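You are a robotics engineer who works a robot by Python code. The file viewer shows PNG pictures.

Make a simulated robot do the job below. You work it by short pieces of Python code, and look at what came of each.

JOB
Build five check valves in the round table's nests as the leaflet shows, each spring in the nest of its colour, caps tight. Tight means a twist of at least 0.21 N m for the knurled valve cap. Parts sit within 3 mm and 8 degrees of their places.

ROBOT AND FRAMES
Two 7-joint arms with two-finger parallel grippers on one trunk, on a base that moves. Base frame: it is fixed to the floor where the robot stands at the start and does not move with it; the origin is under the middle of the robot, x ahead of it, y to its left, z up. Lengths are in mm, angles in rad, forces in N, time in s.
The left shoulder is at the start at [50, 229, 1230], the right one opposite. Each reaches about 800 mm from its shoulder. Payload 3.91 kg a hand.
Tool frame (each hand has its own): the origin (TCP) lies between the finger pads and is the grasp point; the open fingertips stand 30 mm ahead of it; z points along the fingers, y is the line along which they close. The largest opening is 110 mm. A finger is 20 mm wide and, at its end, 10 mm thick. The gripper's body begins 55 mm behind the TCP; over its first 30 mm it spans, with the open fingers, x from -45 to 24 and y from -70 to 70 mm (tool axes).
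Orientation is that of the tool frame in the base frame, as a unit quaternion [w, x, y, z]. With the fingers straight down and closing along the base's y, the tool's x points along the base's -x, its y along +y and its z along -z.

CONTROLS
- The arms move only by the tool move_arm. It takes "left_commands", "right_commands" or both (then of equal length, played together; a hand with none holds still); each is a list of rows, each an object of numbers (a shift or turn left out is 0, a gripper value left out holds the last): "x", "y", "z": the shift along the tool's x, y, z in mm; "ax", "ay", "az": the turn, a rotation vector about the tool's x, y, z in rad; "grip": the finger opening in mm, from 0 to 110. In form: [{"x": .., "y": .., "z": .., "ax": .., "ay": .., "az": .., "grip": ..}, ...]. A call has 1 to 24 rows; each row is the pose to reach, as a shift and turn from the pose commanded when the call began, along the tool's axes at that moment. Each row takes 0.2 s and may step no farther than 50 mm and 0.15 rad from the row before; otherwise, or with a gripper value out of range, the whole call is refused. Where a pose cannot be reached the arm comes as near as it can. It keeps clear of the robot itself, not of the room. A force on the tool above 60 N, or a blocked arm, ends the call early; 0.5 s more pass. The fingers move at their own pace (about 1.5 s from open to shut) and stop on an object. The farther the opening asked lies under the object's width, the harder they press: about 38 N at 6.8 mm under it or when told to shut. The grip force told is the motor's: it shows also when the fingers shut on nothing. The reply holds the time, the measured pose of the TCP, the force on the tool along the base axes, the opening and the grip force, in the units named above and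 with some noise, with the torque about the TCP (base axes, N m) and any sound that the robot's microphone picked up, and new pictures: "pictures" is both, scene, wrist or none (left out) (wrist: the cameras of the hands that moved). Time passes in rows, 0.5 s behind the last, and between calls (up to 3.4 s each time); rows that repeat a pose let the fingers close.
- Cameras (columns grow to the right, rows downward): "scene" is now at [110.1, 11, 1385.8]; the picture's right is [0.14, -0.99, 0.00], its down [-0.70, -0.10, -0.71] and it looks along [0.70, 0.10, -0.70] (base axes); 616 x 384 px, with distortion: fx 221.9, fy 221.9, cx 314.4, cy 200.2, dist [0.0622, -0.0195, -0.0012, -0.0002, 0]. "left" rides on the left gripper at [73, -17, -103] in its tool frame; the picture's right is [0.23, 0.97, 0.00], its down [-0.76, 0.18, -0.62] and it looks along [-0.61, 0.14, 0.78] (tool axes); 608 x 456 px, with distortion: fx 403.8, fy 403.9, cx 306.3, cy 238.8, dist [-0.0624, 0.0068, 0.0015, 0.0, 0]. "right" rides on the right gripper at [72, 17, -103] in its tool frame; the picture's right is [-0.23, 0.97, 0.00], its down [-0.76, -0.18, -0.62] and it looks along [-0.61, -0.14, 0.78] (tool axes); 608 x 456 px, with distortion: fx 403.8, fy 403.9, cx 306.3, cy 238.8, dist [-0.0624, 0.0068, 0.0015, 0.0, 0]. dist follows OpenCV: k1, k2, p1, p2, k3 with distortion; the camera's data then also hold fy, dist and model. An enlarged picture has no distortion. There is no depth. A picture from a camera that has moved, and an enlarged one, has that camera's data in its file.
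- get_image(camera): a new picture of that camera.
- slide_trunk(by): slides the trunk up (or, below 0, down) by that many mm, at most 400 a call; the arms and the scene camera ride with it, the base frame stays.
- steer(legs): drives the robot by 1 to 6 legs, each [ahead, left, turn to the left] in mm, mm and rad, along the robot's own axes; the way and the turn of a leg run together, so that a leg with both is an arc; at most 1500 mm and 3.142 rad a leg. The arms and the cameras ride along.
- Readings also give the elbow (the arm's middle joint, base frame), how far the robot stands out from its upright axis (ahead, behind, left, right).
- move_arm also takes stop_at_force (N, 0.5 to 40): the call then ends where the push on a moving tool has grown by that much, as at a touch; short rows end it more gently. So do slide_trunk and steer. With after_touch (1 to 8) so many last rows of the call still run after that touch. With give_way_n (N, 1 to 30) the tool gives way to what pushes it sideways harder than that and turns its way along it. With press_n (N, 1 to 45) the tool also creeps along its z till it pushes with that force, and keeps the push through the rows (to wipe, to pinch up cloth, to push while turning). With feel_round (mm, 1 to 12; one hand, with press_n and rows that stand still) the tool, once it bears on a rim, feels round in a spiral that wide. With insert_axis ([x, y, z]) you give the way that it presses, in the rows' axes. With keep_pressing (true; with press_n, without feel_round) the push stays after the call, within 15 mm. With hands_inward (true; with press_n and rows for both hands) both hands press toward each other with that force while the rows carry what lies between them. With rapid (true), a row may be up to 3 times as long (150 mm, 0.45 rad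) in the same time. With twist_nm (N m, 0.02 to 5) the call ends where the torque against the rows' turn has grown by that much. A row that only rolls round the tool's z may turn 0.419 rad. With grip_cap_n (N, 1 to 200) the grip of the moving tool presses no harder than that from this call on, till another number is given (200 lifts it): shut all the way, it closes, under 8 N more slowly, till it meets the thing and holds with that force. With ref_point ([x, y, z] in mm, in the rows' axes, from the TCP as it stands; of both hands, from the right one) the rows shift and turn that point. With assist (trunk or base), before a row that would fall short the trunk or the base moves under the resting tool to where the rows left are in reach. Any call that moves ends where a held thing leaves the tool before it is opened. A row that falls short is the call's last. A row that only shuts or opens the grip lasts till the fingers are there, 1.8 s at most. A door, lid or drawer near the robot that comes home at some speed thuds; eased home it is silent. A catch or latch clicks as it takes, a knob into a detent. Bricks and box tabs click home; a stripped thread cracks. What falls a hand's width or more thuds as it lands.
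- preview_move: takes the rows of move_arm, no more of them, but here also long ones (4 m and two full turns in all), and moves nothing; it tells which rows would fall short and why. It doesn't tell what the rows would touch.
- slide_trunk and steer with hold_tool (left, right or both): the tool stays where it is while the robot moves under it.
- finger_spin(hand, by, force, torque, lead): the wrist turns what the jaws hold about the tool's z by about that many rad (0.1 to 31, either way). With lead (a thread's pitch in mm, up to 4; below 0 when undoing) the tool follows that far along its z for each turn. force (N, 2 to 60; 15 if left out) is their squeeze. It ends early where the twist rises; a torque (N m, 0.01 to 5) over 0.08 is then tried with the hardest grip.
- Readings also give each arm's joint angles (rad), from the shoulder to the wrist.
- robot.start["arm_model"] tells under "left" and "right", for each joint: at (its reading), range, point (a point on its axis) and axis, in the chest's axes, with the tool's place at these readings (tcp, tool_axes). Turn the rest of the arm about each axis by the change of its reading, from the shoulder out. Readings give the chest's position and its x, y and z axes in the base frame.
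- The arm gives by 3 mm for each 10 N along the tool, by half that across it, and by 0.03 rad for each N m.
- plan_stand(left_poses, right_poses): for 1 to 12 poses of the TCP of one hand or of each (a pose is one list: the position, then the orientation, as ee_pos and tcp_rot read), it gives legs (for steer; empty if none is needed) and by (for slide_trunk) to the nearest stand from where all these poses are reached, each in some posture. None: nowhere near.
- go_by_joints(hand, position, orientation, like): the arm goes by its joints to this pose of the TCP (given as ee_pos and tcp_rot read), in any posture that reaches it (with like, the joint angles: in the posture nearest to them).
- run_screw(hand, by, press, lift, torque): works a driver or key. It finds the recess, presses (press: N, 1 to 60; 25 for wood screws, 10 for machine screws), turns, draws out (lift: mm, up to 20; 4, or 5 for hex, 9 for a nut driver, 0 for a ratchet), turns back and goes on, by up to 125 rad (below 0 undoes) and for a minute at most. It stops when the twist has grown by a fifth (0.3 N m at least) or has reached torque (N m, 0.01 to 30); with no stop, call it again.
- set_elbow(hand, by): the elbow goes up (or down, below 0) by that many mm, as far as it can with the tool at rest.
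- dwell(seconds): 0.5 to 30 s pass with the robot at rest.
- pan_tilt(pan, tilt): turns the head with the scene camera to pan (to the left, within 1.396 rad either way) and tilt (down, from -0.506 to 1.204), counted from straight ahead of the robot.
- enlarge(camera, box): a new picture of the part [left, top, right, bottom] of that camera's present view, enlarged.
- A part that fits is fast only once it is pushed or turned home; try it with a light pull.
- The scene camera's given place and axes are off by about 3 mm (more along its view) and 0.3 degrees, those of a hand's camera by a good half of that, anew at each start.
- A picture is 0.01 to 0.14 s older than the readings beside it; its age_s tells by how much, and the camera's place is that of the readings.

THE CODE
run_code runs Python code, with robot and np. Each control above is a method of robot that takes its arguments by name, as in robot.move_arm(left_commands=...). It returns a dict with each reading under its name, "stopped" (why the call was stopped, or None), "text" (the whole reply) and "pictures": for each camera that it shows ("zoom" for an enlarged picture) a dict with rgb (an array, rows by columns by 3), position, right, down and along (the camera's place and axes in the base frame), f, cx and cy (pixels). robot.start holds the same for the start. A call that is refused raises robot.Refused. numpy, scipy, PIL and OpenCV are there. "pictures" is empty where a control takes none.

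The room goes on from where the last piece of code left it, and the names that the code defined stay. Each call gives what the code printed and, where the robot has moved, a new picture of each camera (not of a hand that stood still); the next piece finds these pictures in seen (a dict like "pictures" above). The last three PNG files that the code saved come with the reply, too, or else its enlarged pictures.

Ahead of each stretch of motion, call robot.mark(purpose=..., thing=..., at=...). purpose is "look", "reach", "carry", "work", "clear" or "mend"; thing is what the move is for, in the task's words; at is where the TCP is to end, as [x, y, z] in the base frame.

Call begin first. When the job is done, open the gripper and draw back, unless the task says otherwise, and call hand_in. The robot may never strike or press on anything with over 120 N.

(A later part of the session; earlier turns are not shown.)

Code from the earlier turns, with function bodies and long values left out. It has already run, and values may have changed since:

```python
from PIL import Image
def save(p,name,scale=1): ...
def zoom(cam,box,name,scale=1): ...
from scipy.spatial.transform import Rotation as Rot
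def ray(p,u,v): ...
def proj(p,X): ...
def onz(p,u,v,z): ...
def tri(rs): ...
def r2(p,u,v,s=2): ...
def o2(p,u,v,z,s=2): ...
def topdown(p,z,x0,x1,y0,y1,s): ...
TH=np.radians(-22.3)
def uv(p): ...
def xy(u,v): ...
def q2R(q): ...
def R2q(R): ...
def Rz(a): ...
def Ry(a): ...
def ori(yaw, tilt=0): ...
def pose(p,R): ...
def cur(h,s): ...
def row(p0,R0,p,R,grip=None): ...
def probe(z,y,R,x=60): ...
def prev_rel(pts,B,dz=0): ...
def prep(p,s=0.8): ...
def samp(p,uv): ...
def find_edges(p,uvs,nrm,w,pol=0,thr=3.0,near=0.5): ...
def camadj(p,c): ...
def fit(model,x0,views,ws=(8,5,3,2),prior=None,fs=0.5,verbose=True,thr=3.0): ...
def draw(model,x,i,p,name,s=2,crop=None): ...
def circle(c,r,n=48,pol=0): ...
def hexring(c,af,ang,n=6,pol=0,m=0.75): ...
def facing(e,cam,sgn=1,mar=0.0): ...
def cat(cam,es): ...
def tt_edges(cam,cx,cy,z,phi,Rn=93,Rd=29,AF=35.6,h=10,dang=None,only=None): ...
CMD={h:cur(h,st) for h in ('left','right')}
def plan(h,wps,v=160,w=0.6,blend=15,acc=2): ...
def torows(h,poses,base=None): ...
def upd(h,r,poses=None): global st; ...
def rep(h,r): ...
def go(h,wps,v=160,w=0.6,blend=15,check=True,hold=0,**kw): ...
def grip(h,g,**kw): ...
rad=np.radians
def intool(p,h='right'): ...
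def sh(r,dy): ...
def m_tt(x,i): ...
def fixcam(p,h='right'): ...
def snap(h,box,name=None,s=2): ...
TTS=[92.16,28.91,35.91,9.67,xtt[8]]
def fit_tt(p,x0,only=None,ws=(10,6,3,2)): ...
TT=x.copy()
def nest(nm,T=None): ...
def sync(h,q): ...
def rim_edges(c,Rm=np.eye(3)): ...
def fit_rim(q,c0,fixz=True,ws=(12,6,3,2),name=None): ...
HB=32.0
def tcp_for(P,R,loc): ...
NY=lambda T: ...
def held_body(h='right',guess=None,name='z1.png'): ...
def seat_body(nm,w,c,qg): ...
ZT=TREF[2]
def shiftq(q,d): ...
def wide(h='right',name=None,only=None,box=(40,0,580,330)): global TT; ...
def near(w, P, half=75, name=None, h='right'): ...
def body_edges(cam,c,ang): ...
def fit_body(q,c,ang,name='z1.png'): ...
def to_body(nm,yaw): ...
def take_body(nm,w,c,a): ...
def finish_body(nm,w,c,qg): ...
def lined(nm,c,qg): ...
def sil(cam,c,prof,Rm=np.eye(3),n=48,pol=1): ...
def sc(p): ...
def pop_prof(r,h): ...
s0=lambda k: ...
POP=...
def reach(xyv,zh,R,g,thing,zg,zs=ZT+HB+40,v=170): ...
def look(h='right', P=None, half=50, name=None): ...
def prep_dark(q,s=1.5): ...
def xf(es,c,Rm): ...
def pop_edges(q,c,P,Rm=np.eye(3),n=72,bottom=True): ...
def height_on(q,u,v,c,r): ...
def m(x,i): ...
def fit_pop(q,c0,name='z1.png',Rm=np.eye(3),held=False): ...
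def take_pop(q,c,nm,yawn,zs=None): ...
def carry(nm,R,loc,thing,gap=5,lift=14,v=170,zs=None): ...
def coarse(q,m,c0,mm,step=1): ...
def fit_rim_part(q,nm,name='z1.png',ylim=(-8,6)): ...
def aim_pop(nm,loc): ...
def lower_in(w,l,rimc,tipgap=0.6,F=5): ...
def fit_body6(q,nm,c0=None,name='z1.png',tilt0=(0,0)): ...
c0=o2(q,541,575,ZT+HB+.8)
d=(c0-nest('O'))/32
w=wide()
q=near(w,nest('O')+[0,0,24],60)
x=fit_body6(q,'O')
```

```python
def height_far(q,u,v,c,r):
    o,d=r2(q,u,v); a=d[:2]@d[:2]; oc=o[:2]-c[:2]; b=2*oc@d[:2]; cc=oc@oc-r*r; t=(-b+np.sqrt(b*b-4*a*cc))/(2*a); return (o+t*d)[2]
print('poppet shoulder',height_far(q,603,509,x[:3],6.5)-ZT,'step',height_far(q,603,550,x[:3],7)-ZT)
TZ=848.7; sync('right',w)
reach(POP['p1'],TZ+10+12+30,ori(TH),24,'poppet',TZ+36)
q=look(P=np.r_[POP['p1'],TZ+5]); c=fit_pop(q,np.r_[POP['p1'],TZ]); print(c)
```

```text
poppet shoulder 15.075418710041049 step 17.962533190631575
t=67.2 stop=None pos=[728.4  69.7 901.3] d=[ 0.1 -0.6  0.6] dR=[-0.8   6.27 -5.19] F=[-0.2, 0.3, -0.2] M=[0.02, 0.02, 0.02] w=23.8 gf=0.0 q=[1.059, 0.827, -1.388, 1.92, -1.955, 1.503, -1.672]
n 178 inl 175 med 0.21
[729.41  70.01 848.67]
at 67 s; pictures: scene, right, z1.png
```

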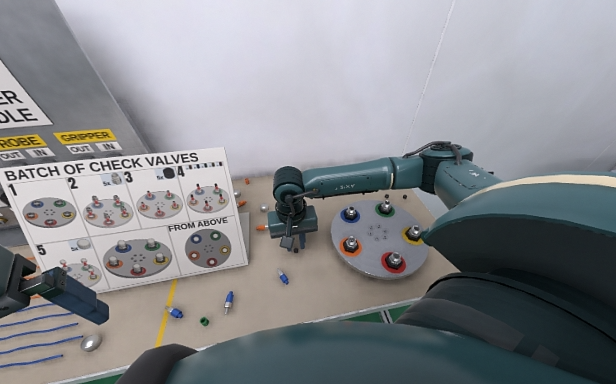

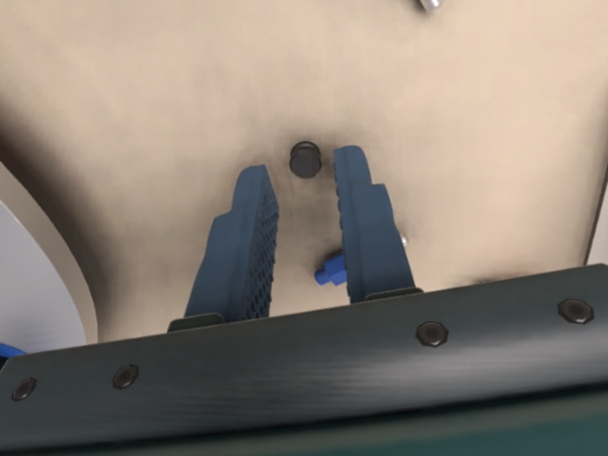

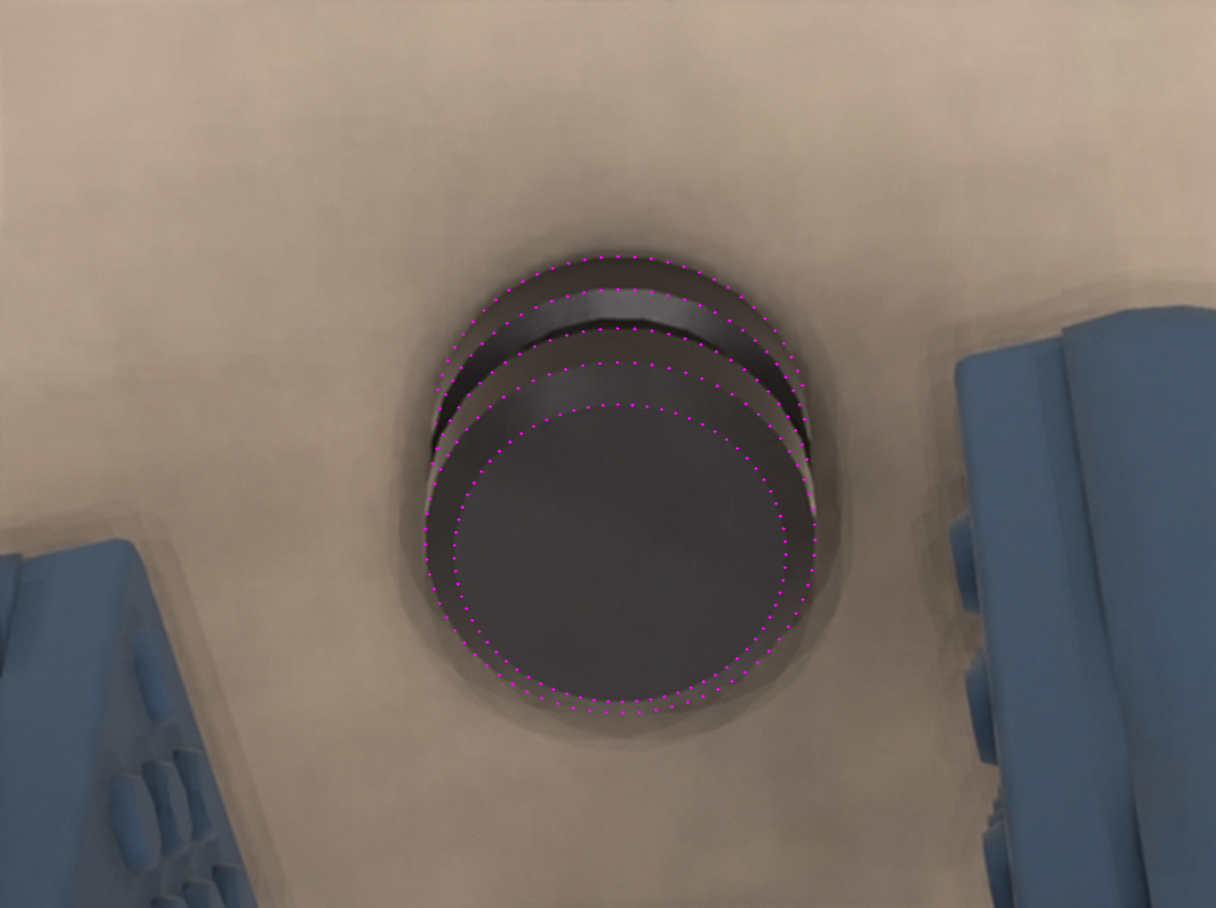

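```python
def yaw_of(R): return np.arctan2(-R[1,0],-R[0,0])
def take_pop(q,c):
    sync('right',q); R=ori(yaw_of(q['tR'])); loc=np.array([0,-0.15,36.3]); b=tcp_for(c,R,loc)
    robot.mark(purpose='reach',thing='poppet',at=list(b))
    r=go('right',[(b+[0,0,8],R),(b,)],v=25,blend=3,stop_at_force=6); assert not r['stopped']
    r=grip('right',9.5); assert 11<r['right_grip_width']<13.6
    qh=snap('right',[245,125,365,215]); ch=fit_pop(qh,qh['tp']+qh['tR']@loc,'z2.png',held=True); l=qh['tR'].T@(ch-qh['tp']); print('in tool',l)
    assert np.linalg.norm(l-loc)<2.5
    return l
loc=take_pop(q,c)
carry('B',ori(TH),loc,'poppet into the body in the blue nest')
w,l,rimc=aim_pop('B',loc)
```

```text
t=68.6 stop=None pos=[729.9  69.  885.4] d=[ 0.43 -1.15  0.43] dR=[-1.17  4.31  1.23] F=[-0.2, 0.2, 0.7] M=[0.06, 0.0, -0.02] w=23.8 gf=0.0 q=[1.037, 0.82, -1.401, 1.894, -1.983, 1.471, -1.682]
t=69.2 stop=None pos=[729.9  69.  885.3] d=[ 0.43 -1.15  0.33] dR=[-1.17  4.31  1.23] F=[-0.2, 0.4, -0.2] M=[0.01, 0.0, -0.03] w=12.2 gf=9.1 q=[1.035, 0.82, -1.401, 1.894, -1.983, 1.471, -1.682]
n 127 inl 124 med 0.19
in tool [ 0.42 -0.05 36.33]
t=71.6 stop=None pos=[ 721.7 -114.2  963.4] d=[ 0.83 -1.81 -0.73] dR=[2.35 1.58 0.69] F=[0.5, 0.1, 0.7] M=[0.0, 0.0, 0.0] w=11.6 gf=14.6 q=[1.089, 1.314, -1.25, 1.915, -1.731, 1.471, -2.164]
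n 126 inl 123 med 0.16
shift [-0.19  1.47 -1.39] phi 13.61 tp [ 721.7  -113.38  963.31] vs cmd [ 0.83 -0.98 -0.82]
n 54 inl 41 med 0.46
n 126 inl 125 med 0.28
rim-nest [-0.16 -0.2  32.  ] in tool [ 0.25 -0.11 36.65] err [-1.16  0.9  -3.86]
at 72 s; pictures: scene, right, z1.png, z2.png
```

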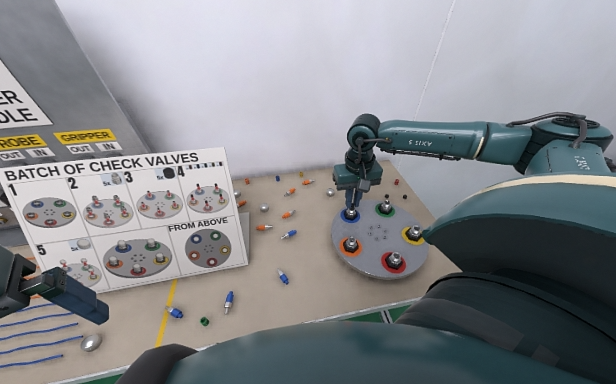

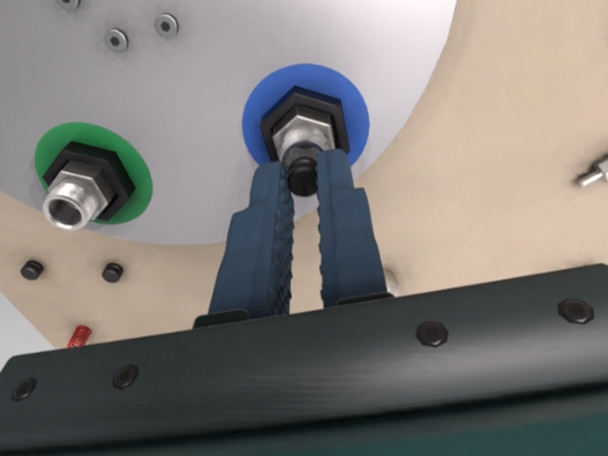

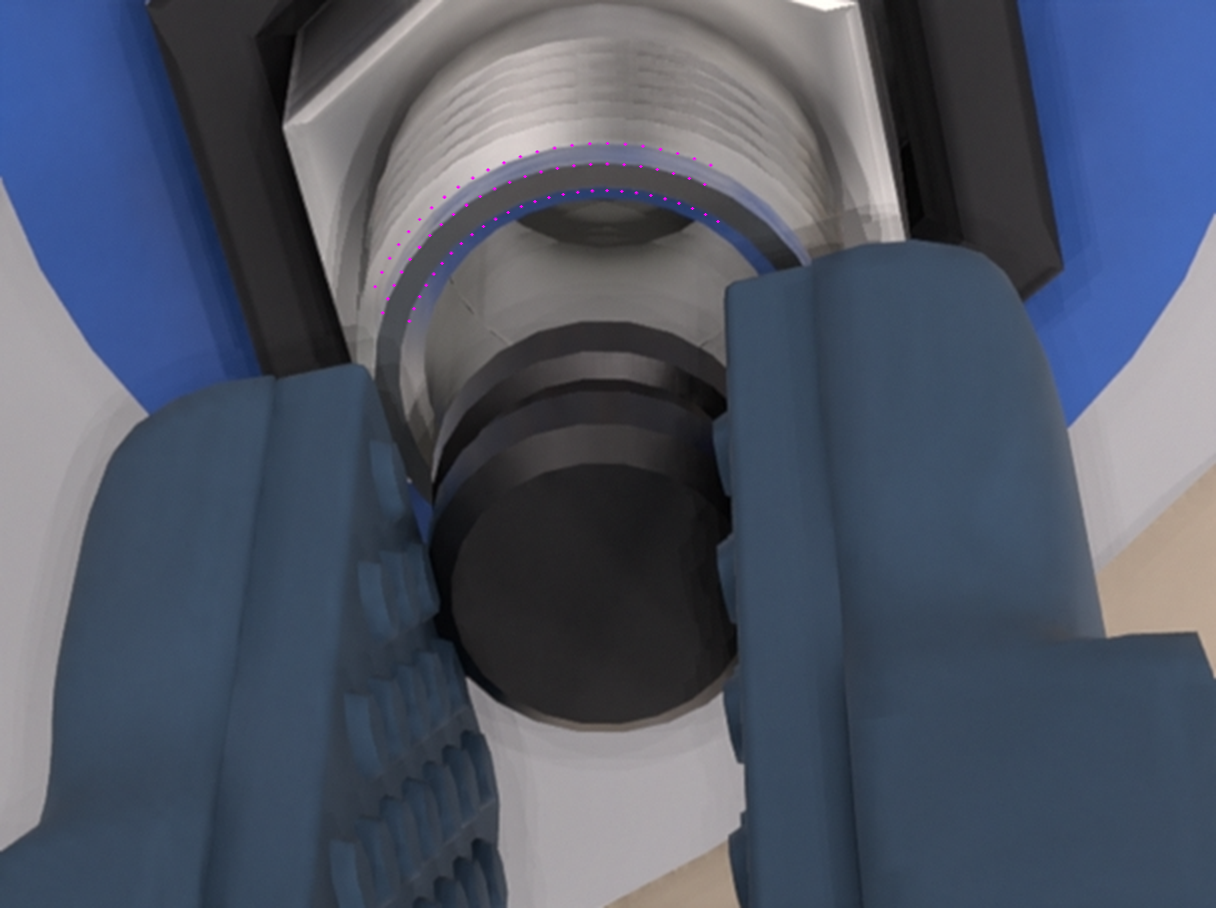

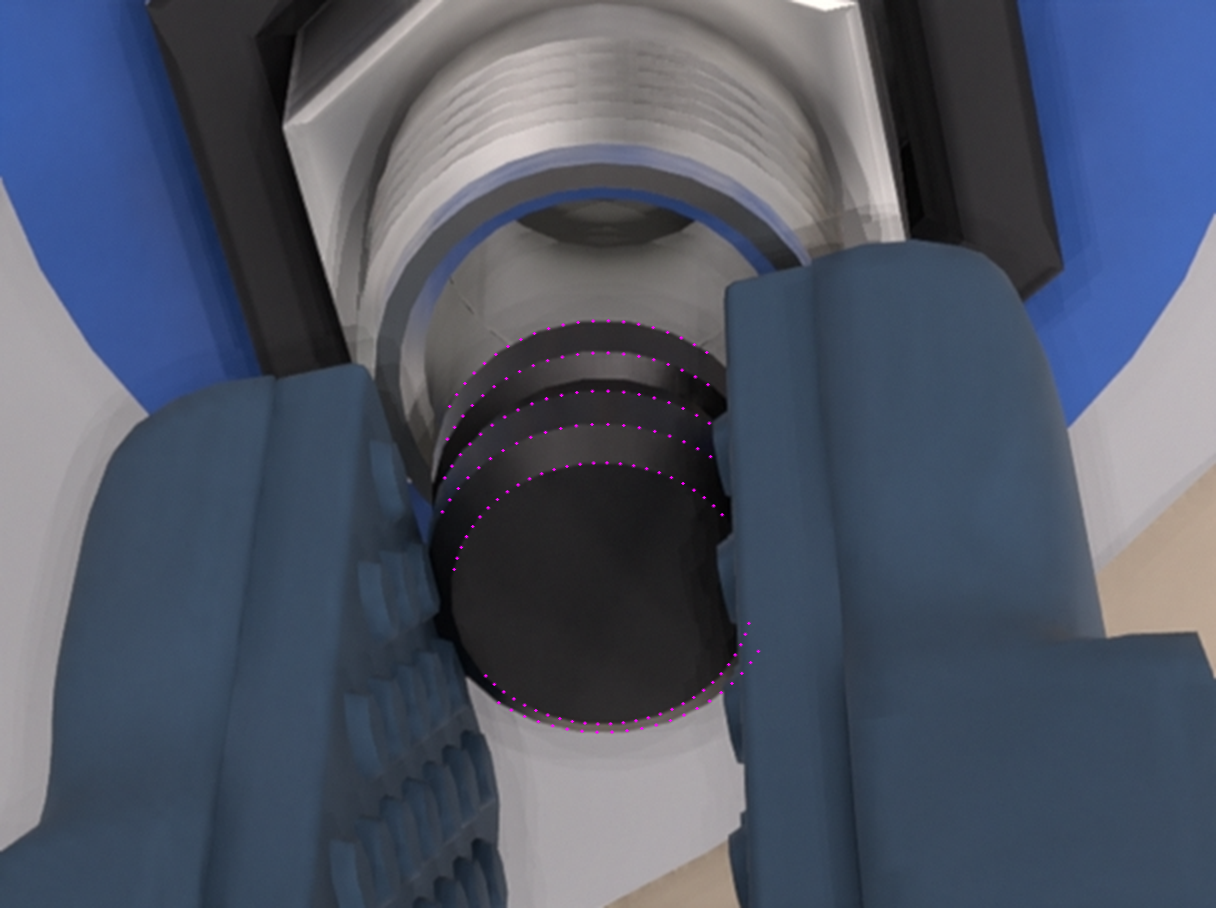

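```python
def drop_pop(nm,w,l,rimc,g=22):
    r=lower_in(w,l,rimc,tipgap=2.1); 
    w,l2,rimc=aim_pop(nm,l); e=rimc-(w['tp']+w['tR']@l2)
    assert not r['stopped'] and np.hypot(*e[:2])<0.9 and e[2]>2.8 and np.linalg.norm(l2-l)<1
    sync('right',w)
    robot.mark(purpose='clear',thing='poppet in its body',at=list(CMD['right'][0])); grip('right',g)
    w=wide(); q=near(w,nest(nm)+[0,0,24],60); x=fit_body6(q,nm); sync('right',w); return q,x
q,x=drop_pop('B',w,0.5*(l+loc),rimc)
```

```text
t=73.1 stop=None pos=[ 719.6 -112.4  954.6] d=[-1.01  0.14 -0.3 ] dR=[ 0.71  1.14 -0.4 ] F=[-0.3, -0.4, -0.6] M=[-0.03, 0.03, 0.01] w=11.6 gf=14.8 q=[1.072, 1.309, -1.258, 1.915, -1.745, 1.452, -2.157]
n 122 inl 119 med 0.16
shift [ 0.67 -0.22 -1.14] phi 13.49 tp [ 720.98 -111.79  954.6 ] vs cmd [ 0.36  0.75 -0.3 ]
n 56 inl 50 med 0.46
n 104 inl 98 med 0.25
rim-nest [ 0.06  0.39 32.  ] in tool [ 0.41 -0.07 36.39] err [ 0.   -0.38  4.59]
t=73.7 stop=None pos=[ 719.6 -112.5  954.5] d=[-1.38 -0.71 -0.1 ] dR=[0.74 0.19 1.6 ] F=[0.2, -1.2, -0.1] M=[0.02, -0.02, -0.03] w=21.9 gf=0.0 q=[1.072, 1.309, -1.258, 1.913, -1.745, 1.452, -2.159]
n 125 inl 120 med 0.16
shift [ 0.7  -0.19 -1.23] phi 13.49 tp [ 721.   -111.86  954.51] vs cmd [ 0.02 -0.07 -0.09]
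n 118 inl 114 med 0.26
B rim-top [ 0.01  0.38 -0.08] tilt deg [ 0.25  0.25 -0.22]
at 74 s; pictures: scene, right, z2.png, z1.png
```

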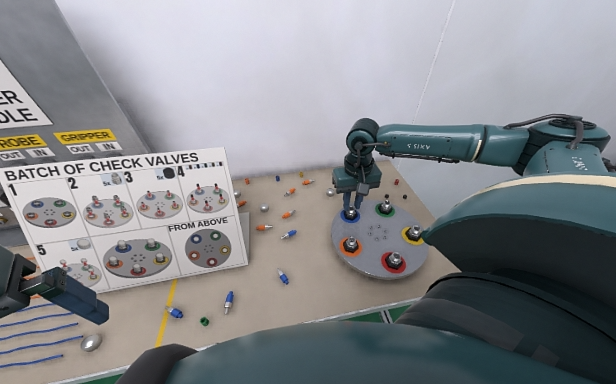

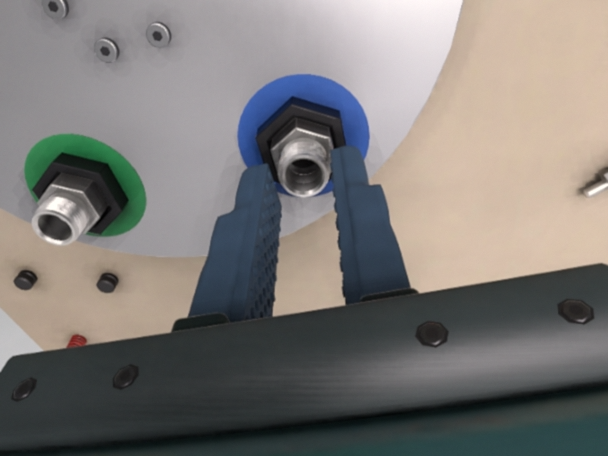

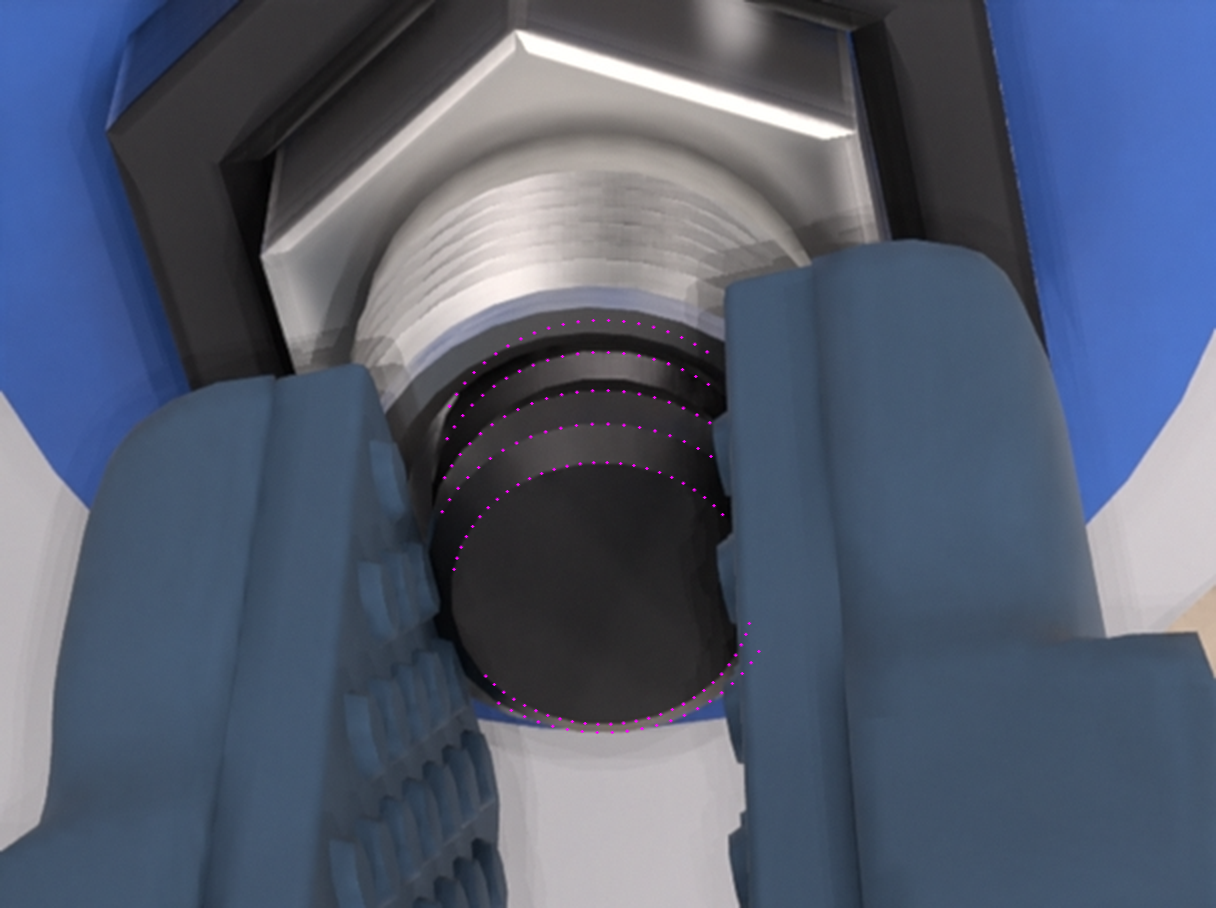

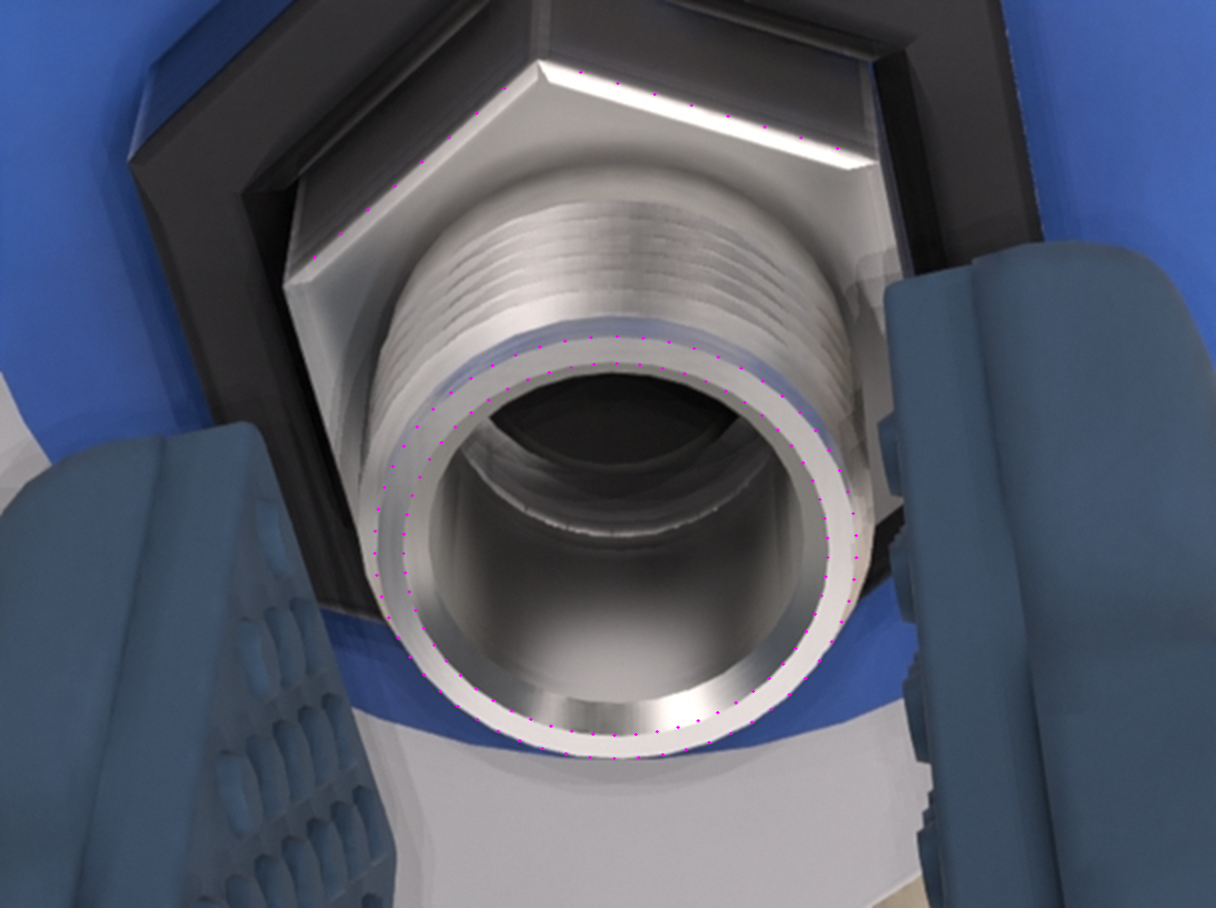

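```python
print('shoulder',height_far(q,620,466,x[:3],6.5)-ZT)
def pop_fetch(k,yaw,nm,yawn):
    reach(POP[k],TZ+10+12+30,ori(rad(yaw)),22,'poppet',TZ+36)
    q=look(P=np.r_[POP[k],TZ+5]); c=fit_pop(q,np.r_[POP[k],TZ],'z3.png'); print('poppet',c)
    assert abs(c[2]-TZ)<2.5 and np.median(abs(fit.r))<0.45
    loc=take_pop(q,c)
    carry(nm,ori(rad(yawn)),loc,'poppet into its valve body')
    w,l,rimc=aim_pop(nm,loc); return w,0.5*(l+loc),rimc
w,l,rimc=pop_fetch('p3',-40,'G',-35)
```

```text
shoulder 13.09992296956159
t=76.0 stop=None pos=[ 740.4 -297.4  900.5] d=[ 0.9 -0.1 -0.2] dR=[2.56 1.2  6.57] F=[0.1, 0.0, -1.0] M=[0.03, -0.02, -0.02] w=21.9 gf=0.0 q=[1.019, 1.332, -1.319, 1.295, -1.613, 1.262, -2.496]
n 184 inl 181 med 0.3
poppet [ 740.19 -298.76  848.48]
t=77.4 stop=None pos=[ 738.9 -299.6  884.8] d=[-1.39 -0.95  0.02] dR=[0.   0.   0.59] F=[0.2, 0.3, 0.2] M=[0.0, -0.02, -0.05] w=21.9 gf=0.1 q=[0.995, 1.309, -1.328, 1.258, -1.611, 1.225, -2.512]
t=78.1 stop=None pos=[ 738.9 -299.6  884.7] d=[-1.39 -0.95 -0.08] dR=[2.56 1.2  0.59] F=[-1.3, -0.1, 0.0] M=[-0.02, 0.01, 0.02] w=11.7 gf=14.5 q=[0.993, 1.309, -1.328, 1.258, -1.611, 1.225, -2.512]
n 127 inl 124 med 0.31
in tool [ 0.14 -0.22 36.08]
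t=80.0 stop=None pos=[ 678.8 -213.4  963.9] d=[-0.48 -0.91  0.02] dR=[-1.91  0.6  -2.9 ] F=[0.8, 0.5, -0.9] M=[0.0, 0.0, 0.01] w=11.6 gf=14.9 q=[1.037, 1.567, -1.269, 1.855, -1.642, 1.351, -2.232]
n 112 inl 110 med 0.1
shift [ 0.4   0.82 -0.06] phi 13.78 tp [ 680.48 -212.49  964.39] vs cmd [1.2  0.   0.51]
n 58 inl 39 med 0.58
n 126 inl 122 med 0.3
rim-nest [-0.15 -0.21 32.  ] in tool [-0.   -0.23 36.34] err [-1.05  0.3  -5.25]
at 80 s; pictures: scene, right, z3.png, z1.png, z2.png
```

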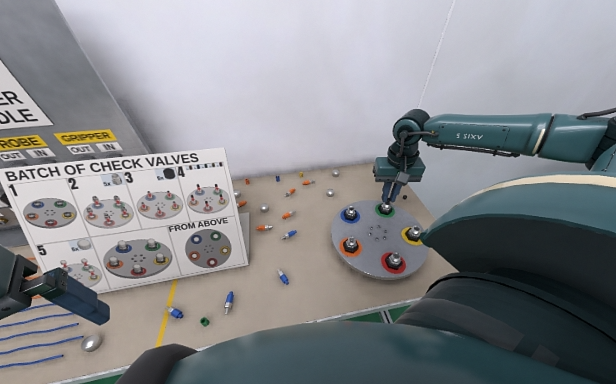

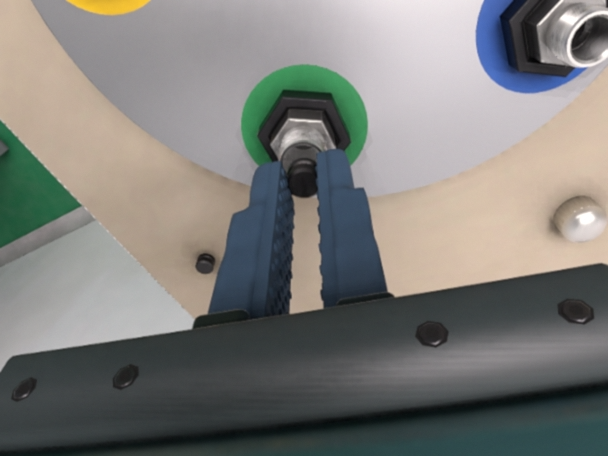

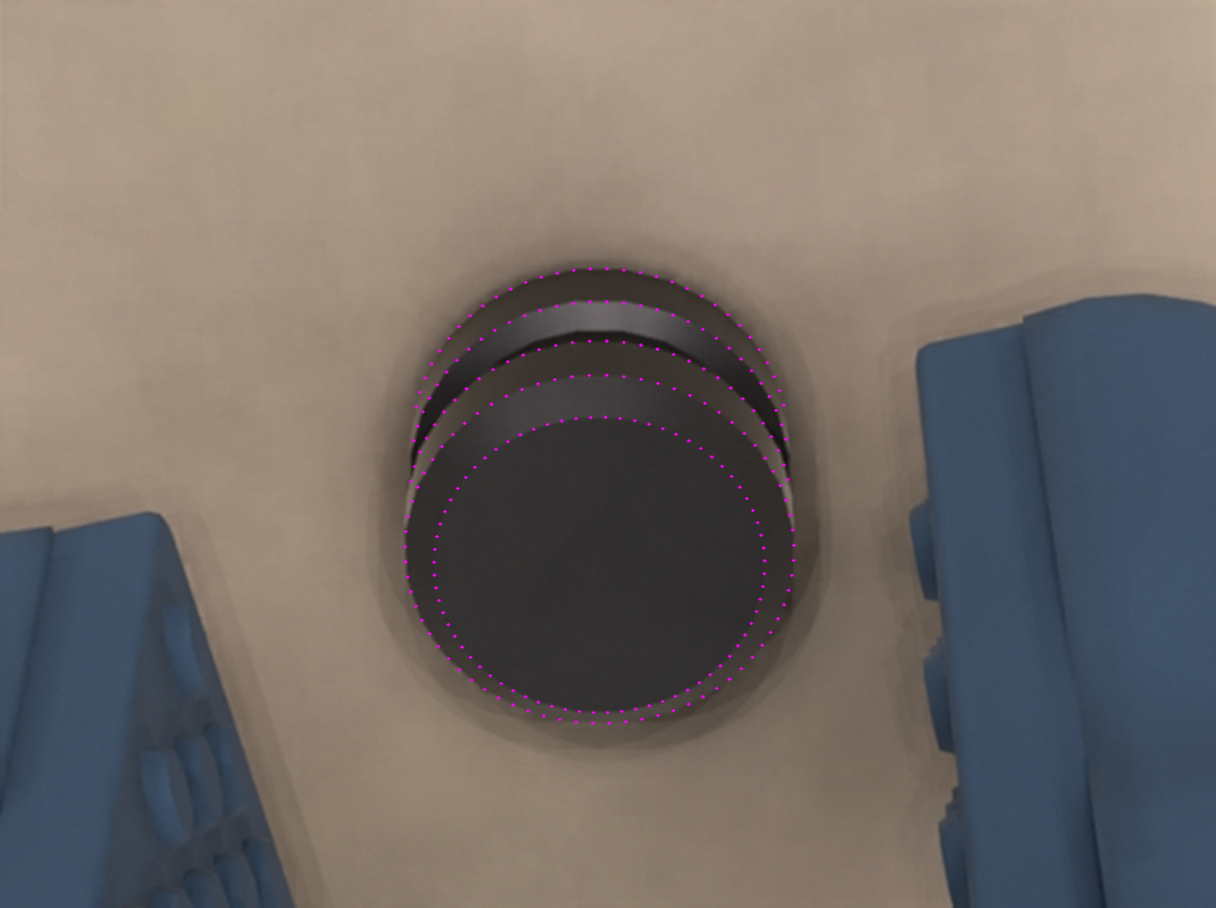

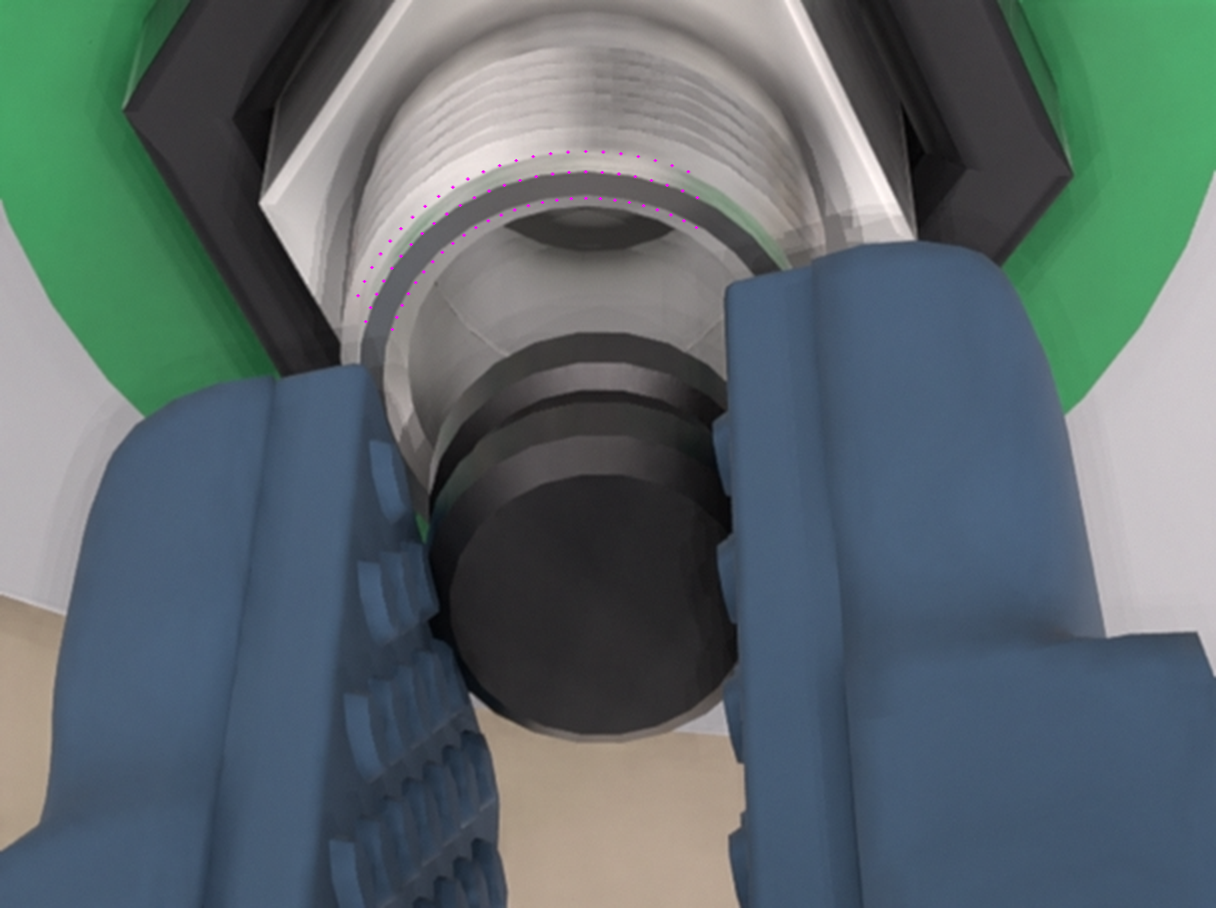

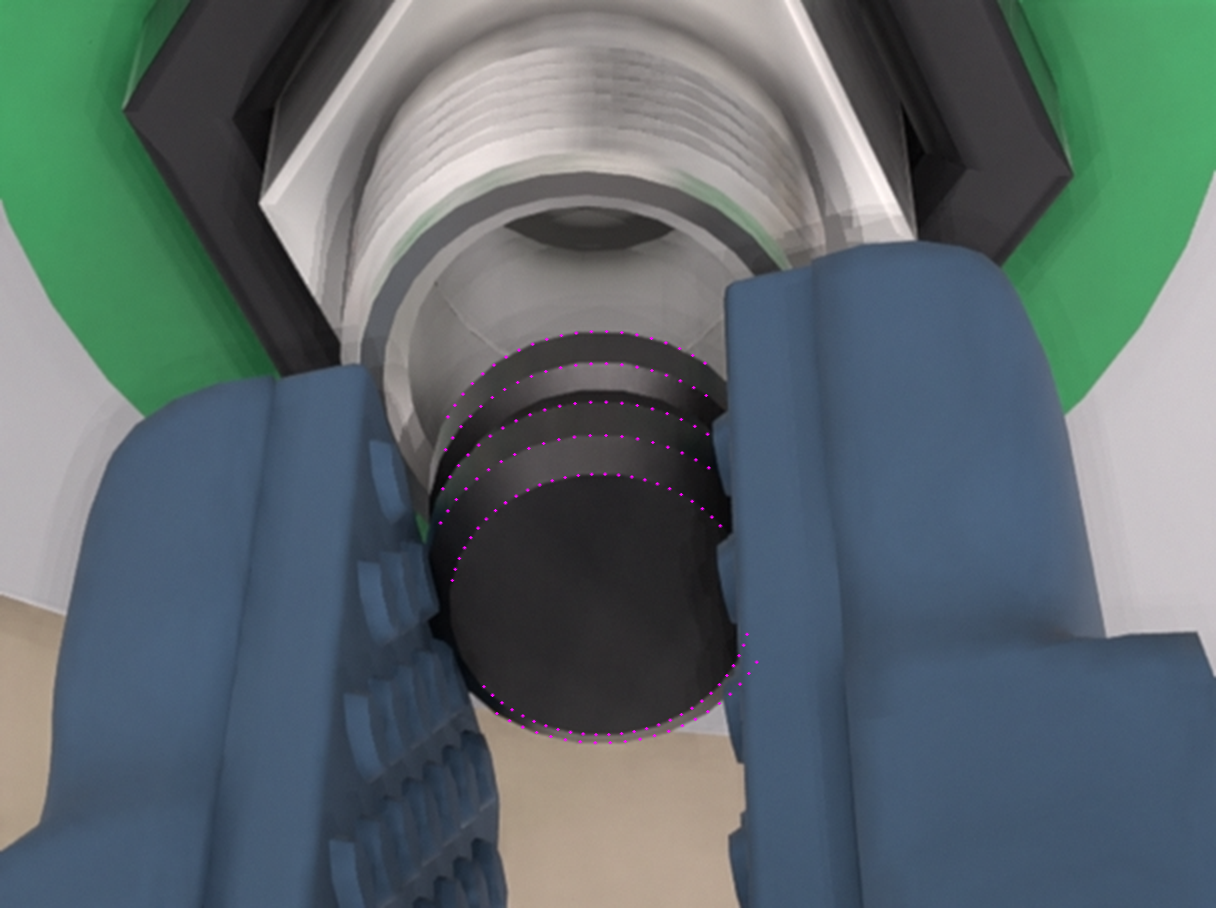

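```python
q,x=drop_pop('G',w,l,rimc); Image.open('z1.png').save('g1.png'); QS={'G':(q,x)}
w,l,rimc=pop_fetch('p4',-45,'Y',-35)
Image.open('g1.png').save('g1b.png')
```

```text
t=81.6 stop=None pos=[ 678.8 -213.2  955.1] d=[-0.69 -0.96  0.2 ] dR=[ 4.62 -0.2  -2.38] F=[0.2, 0.3, -0.4] M=[0.0, 0.03, 0.01] w=11.6 gf=14.9 q=[1.021, 1.562, -1.279, 1.852, -1.651, 1.325, -2.229]
n 114 inl 110 med 0.15
shift [ 1.04  0.08 -0.49] phi 13.73 tp [ 679.55 -211.61  955.01] vs cmd [0.06 0.63 0.11]
n 59 inl 51 med 0.46
n 118 inl 106 med 0.31
rim-nest [-0.17  0.07 32.  ] in tool [ 0.1  -0.2  36.18] err [-0.06 -0.46  3.97]
t=82.1 stop=None pos=[ 678.8 -213.2  955. ] d=[-0.75 -1.59 -0.01] dR=[ 3.98 -2.49 -1.46] F=[0.4, 0.7, -0.5] M=[0.03, -0.01, -0.01] w=21.6 gf=0.0 q=[1.019, 1.562, -1.279, 1.852, -1.651, 1.325, -2.229]
n 120 inl 114 med 0.15
shift [ 1.12  0.03 -0.62] phi 13.73 tp [ 679.6  -211.56  954.77] vs cmd [ 0.05  0.05 -0.23]
n 108 inl 101 med 0.3
G rim-top [-0.2   0.09 -0.01] tilt deg [0.42 0.38 0.14]
t=84.1 stop=None pos=[ 703.6 -348.3  899. ] d=[-0.87 -2.4  -1.7 ] dR=[ 5.55 -2.3   3.2 ] F=[-0.1, 1.6, -0.2] M=[-0.02, -0.02, 0.01] w=21.6 gf=0.2 q=[0.932, 1.417, -1.278, 1.234, -1.539, 1.218, -2.564]
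n 184 inl 182 med 0.21
poppet [ 703.73 -346.88  848.98]
t=85.2 stop=None pos=[ 702.5 -347.5  886.7] d=[-1.33 -0.73  1.42] dR=[ 7.39 -3.05  0.73] F=[-0.1, 0.0, 1.1] M=[-0.04, 0.02, 0.02] w=21.6 gf=0.1 q=[0.911, 1.396, -1.286, 1.211, -1.534, 1.187, -2.571]
t=86.0 stop=None pos=[ 704.3 -346.4  885.2] d=[ 0.47  0.37 -0.08] dR=[-0.76 -1.85 -3.73] F=[0.8, 0.8, -0.1] M=[-0.01, -0.01, 0.03] w=11.4 gf=15.5 q=[0.911, 1.396, -1.288, 1.211, -1.541, 1.189, -2.56]
n 131 inl 127 med 0.2
in tool [ 0.29 -0.06 37.01]
t=88.4 stop=None pos=[ 571.4 -205.4  966.1] d=[-0.21 -0.96  1.29] dR=[ 2.61 -5.02 -9.23] F=[0.0, -0.7, 0.3] M=[0.02, 0.06, 0.02] w=11.4 gf=15.2 q=[0.965, 1.92, -1.377, 2.189, -1.63, 1.141, -2.218]
n 145 inl 139 med 0.14
shift [ 0.94  0.78 -1.24] phi 13.61 tp [ 572.02 -204.08  965.08] vs cmd [0.41 0.35 0.27]
n 54 inl 41 med 0.4
n 136 inl 133 med 0.22
rim-nest [ 0.58  0.09 32.  ] in tool [ 0.15 -0.1  37.25] err [-0.3  -0.07 -5.02]
at 88 s; pictures: scene, right, z1.png, z2.png, g1b.png
```

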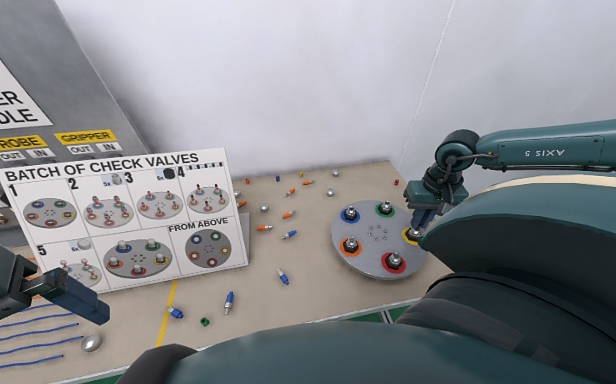

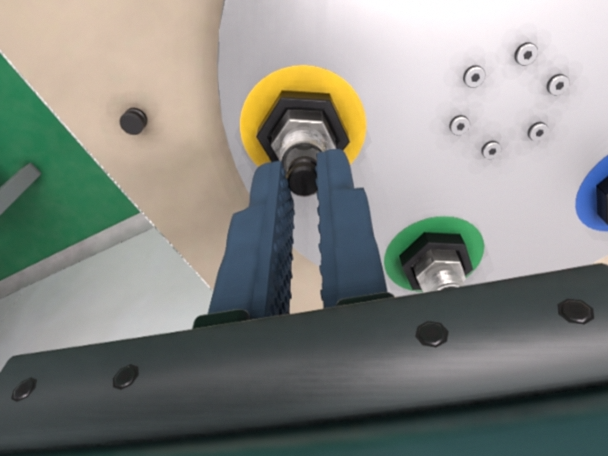

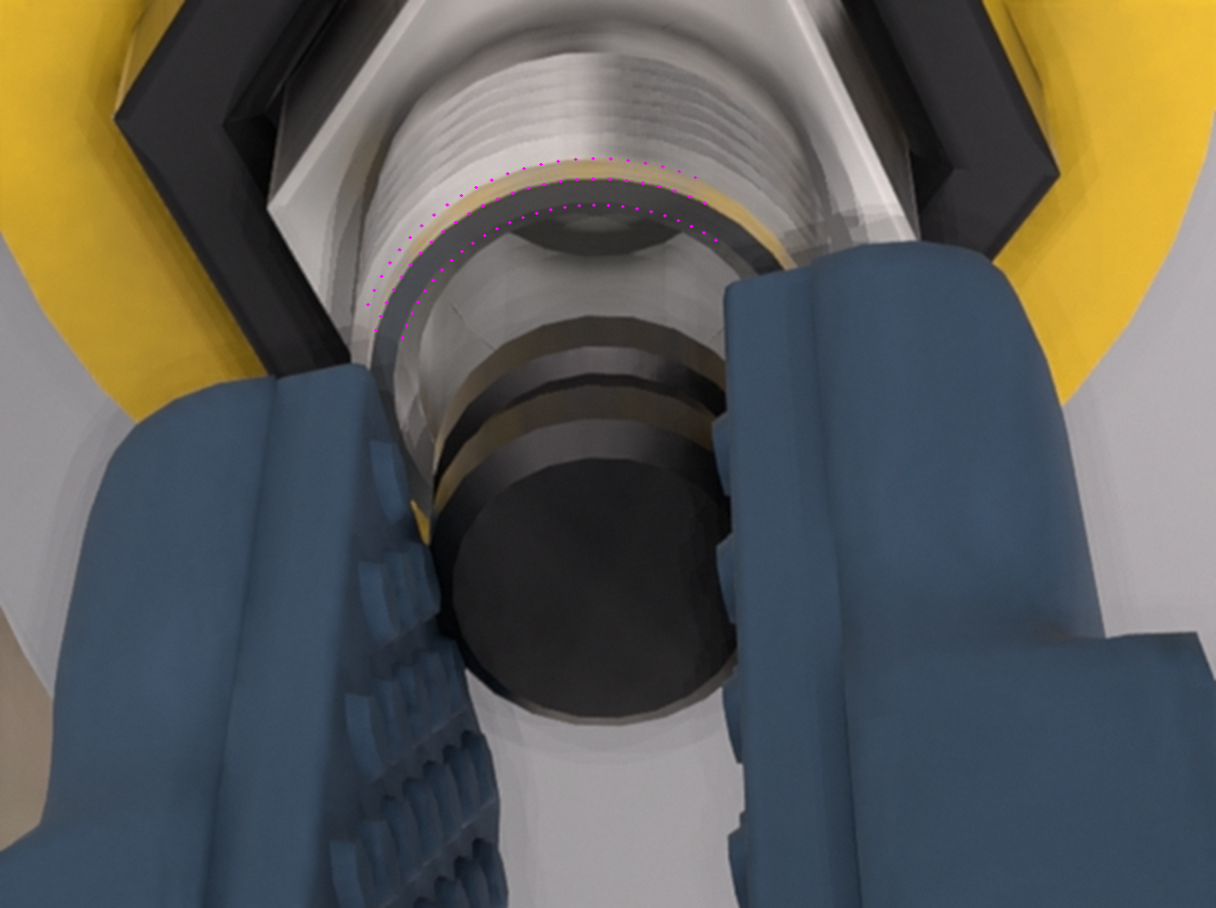

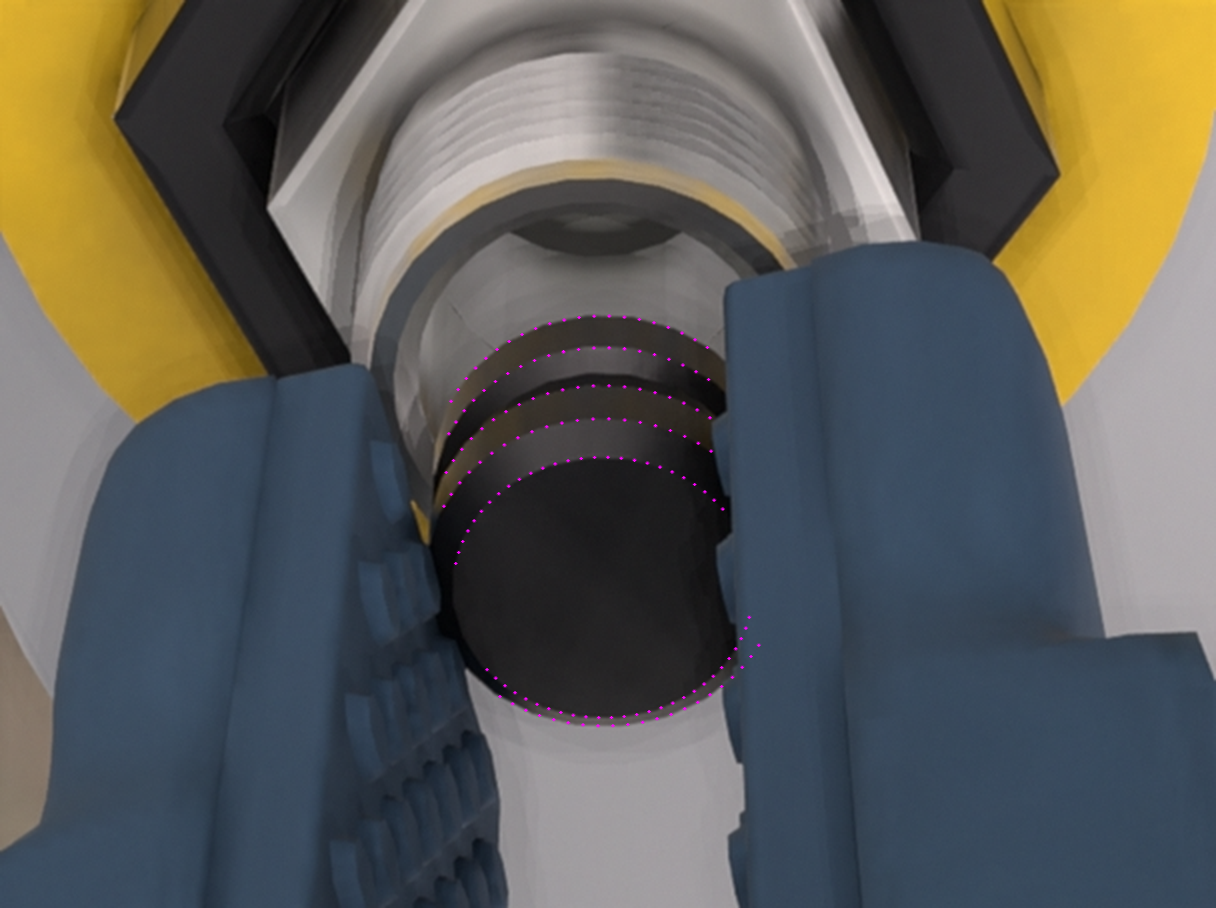

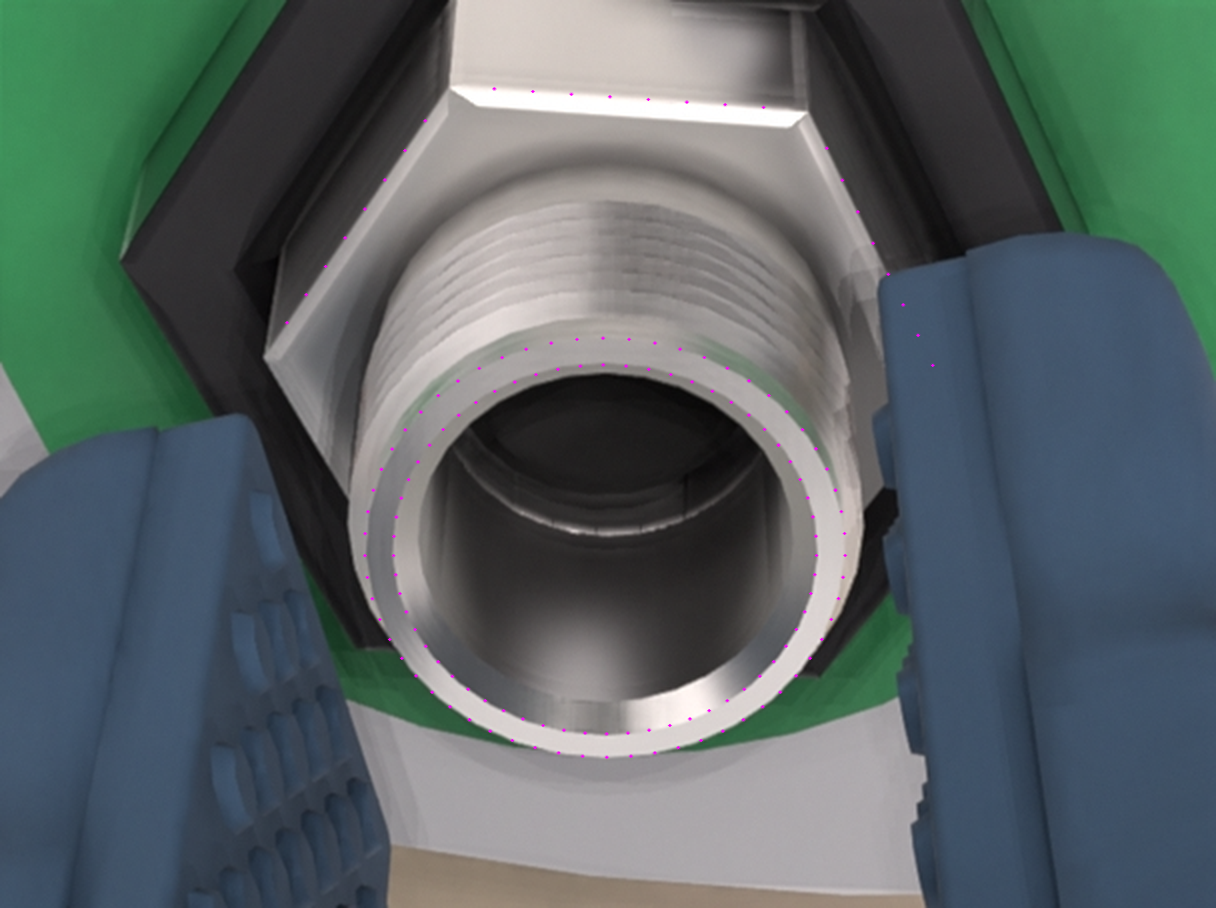

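```python
q,x=drop_pop('Y',w,l,rimc); QS['Y']=(q,x)
for z in (965,972,985):
    print(z,robot.preview_move(right_commands=torows('right',[(np.r_[nest('R')[:2],z],ori(rad(-35)),22)]))['text'])
```

```text
t=89.8 stop=None pos=[ 571.1 -203.4  954. ] d=[-0.67  0.81 -0.9 ] dR=[3.92 1.89 0.42] F=[-0.5, 0.7, 0.6] M=[-0.03, 0.03, -0.01] w=11.4 gf=14.6 q=[0.951, 1.902, -1.398, 2.178, -1.651, 1.114, -2.21]
n 115 inl 112 med 0.13
shift [ 0.44 -0.23 -0.15] phi 13.65 tp [ 572.33 -203.81  954.67] vs cmd [ 0.56  0.4  -0.23]
n 60 inl 51 med 0.45
n 113 inl 108 med 0.36
rim-nest [ 0.6   0.22 32.  ] in tool [ 0.33 -0.06 36.93] err [-0.36 -0.41  5.06]
t=90.4 stop=None pos=[ 571.1 -203.5  954. ] d=[-1.23  0.31 -0.67] dR=[1.46 1.26 8.66] F=[0.7, 0.3, 0.0] M=[-0.03, -0.03, -0.01] w=21.6 gf=0.2 q=[0.951, 1.902, -1.398, 2.178, -1.651, 1.114, -2.218]
n 100 inl 97 med 0.16
shift [ 0.34  0.51 -1.04] phi 13.69 tp [ 572.45 -203.83  954.86] vs cmd [ 0.12 -0.01  0.19]
n 118 inl 115 med 0.27
Y rim-top [0.52 0.27 0.16] tilt deg [ 0.28  0.33 -0.58]
965 every row is in reach
972 every row is in reach
985 right hand would fall short: row 1 (row 1: joint 4 at its end (1 is at the shoulder); short by 7.0 mm and 0.0 rad; the last pose is in reach with the trunk moved by 50.0 mm; with assist the robot looks for a place from which the rows are in reach)
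at 90 s; pictures: scene, right, z2.png, z1.png
```

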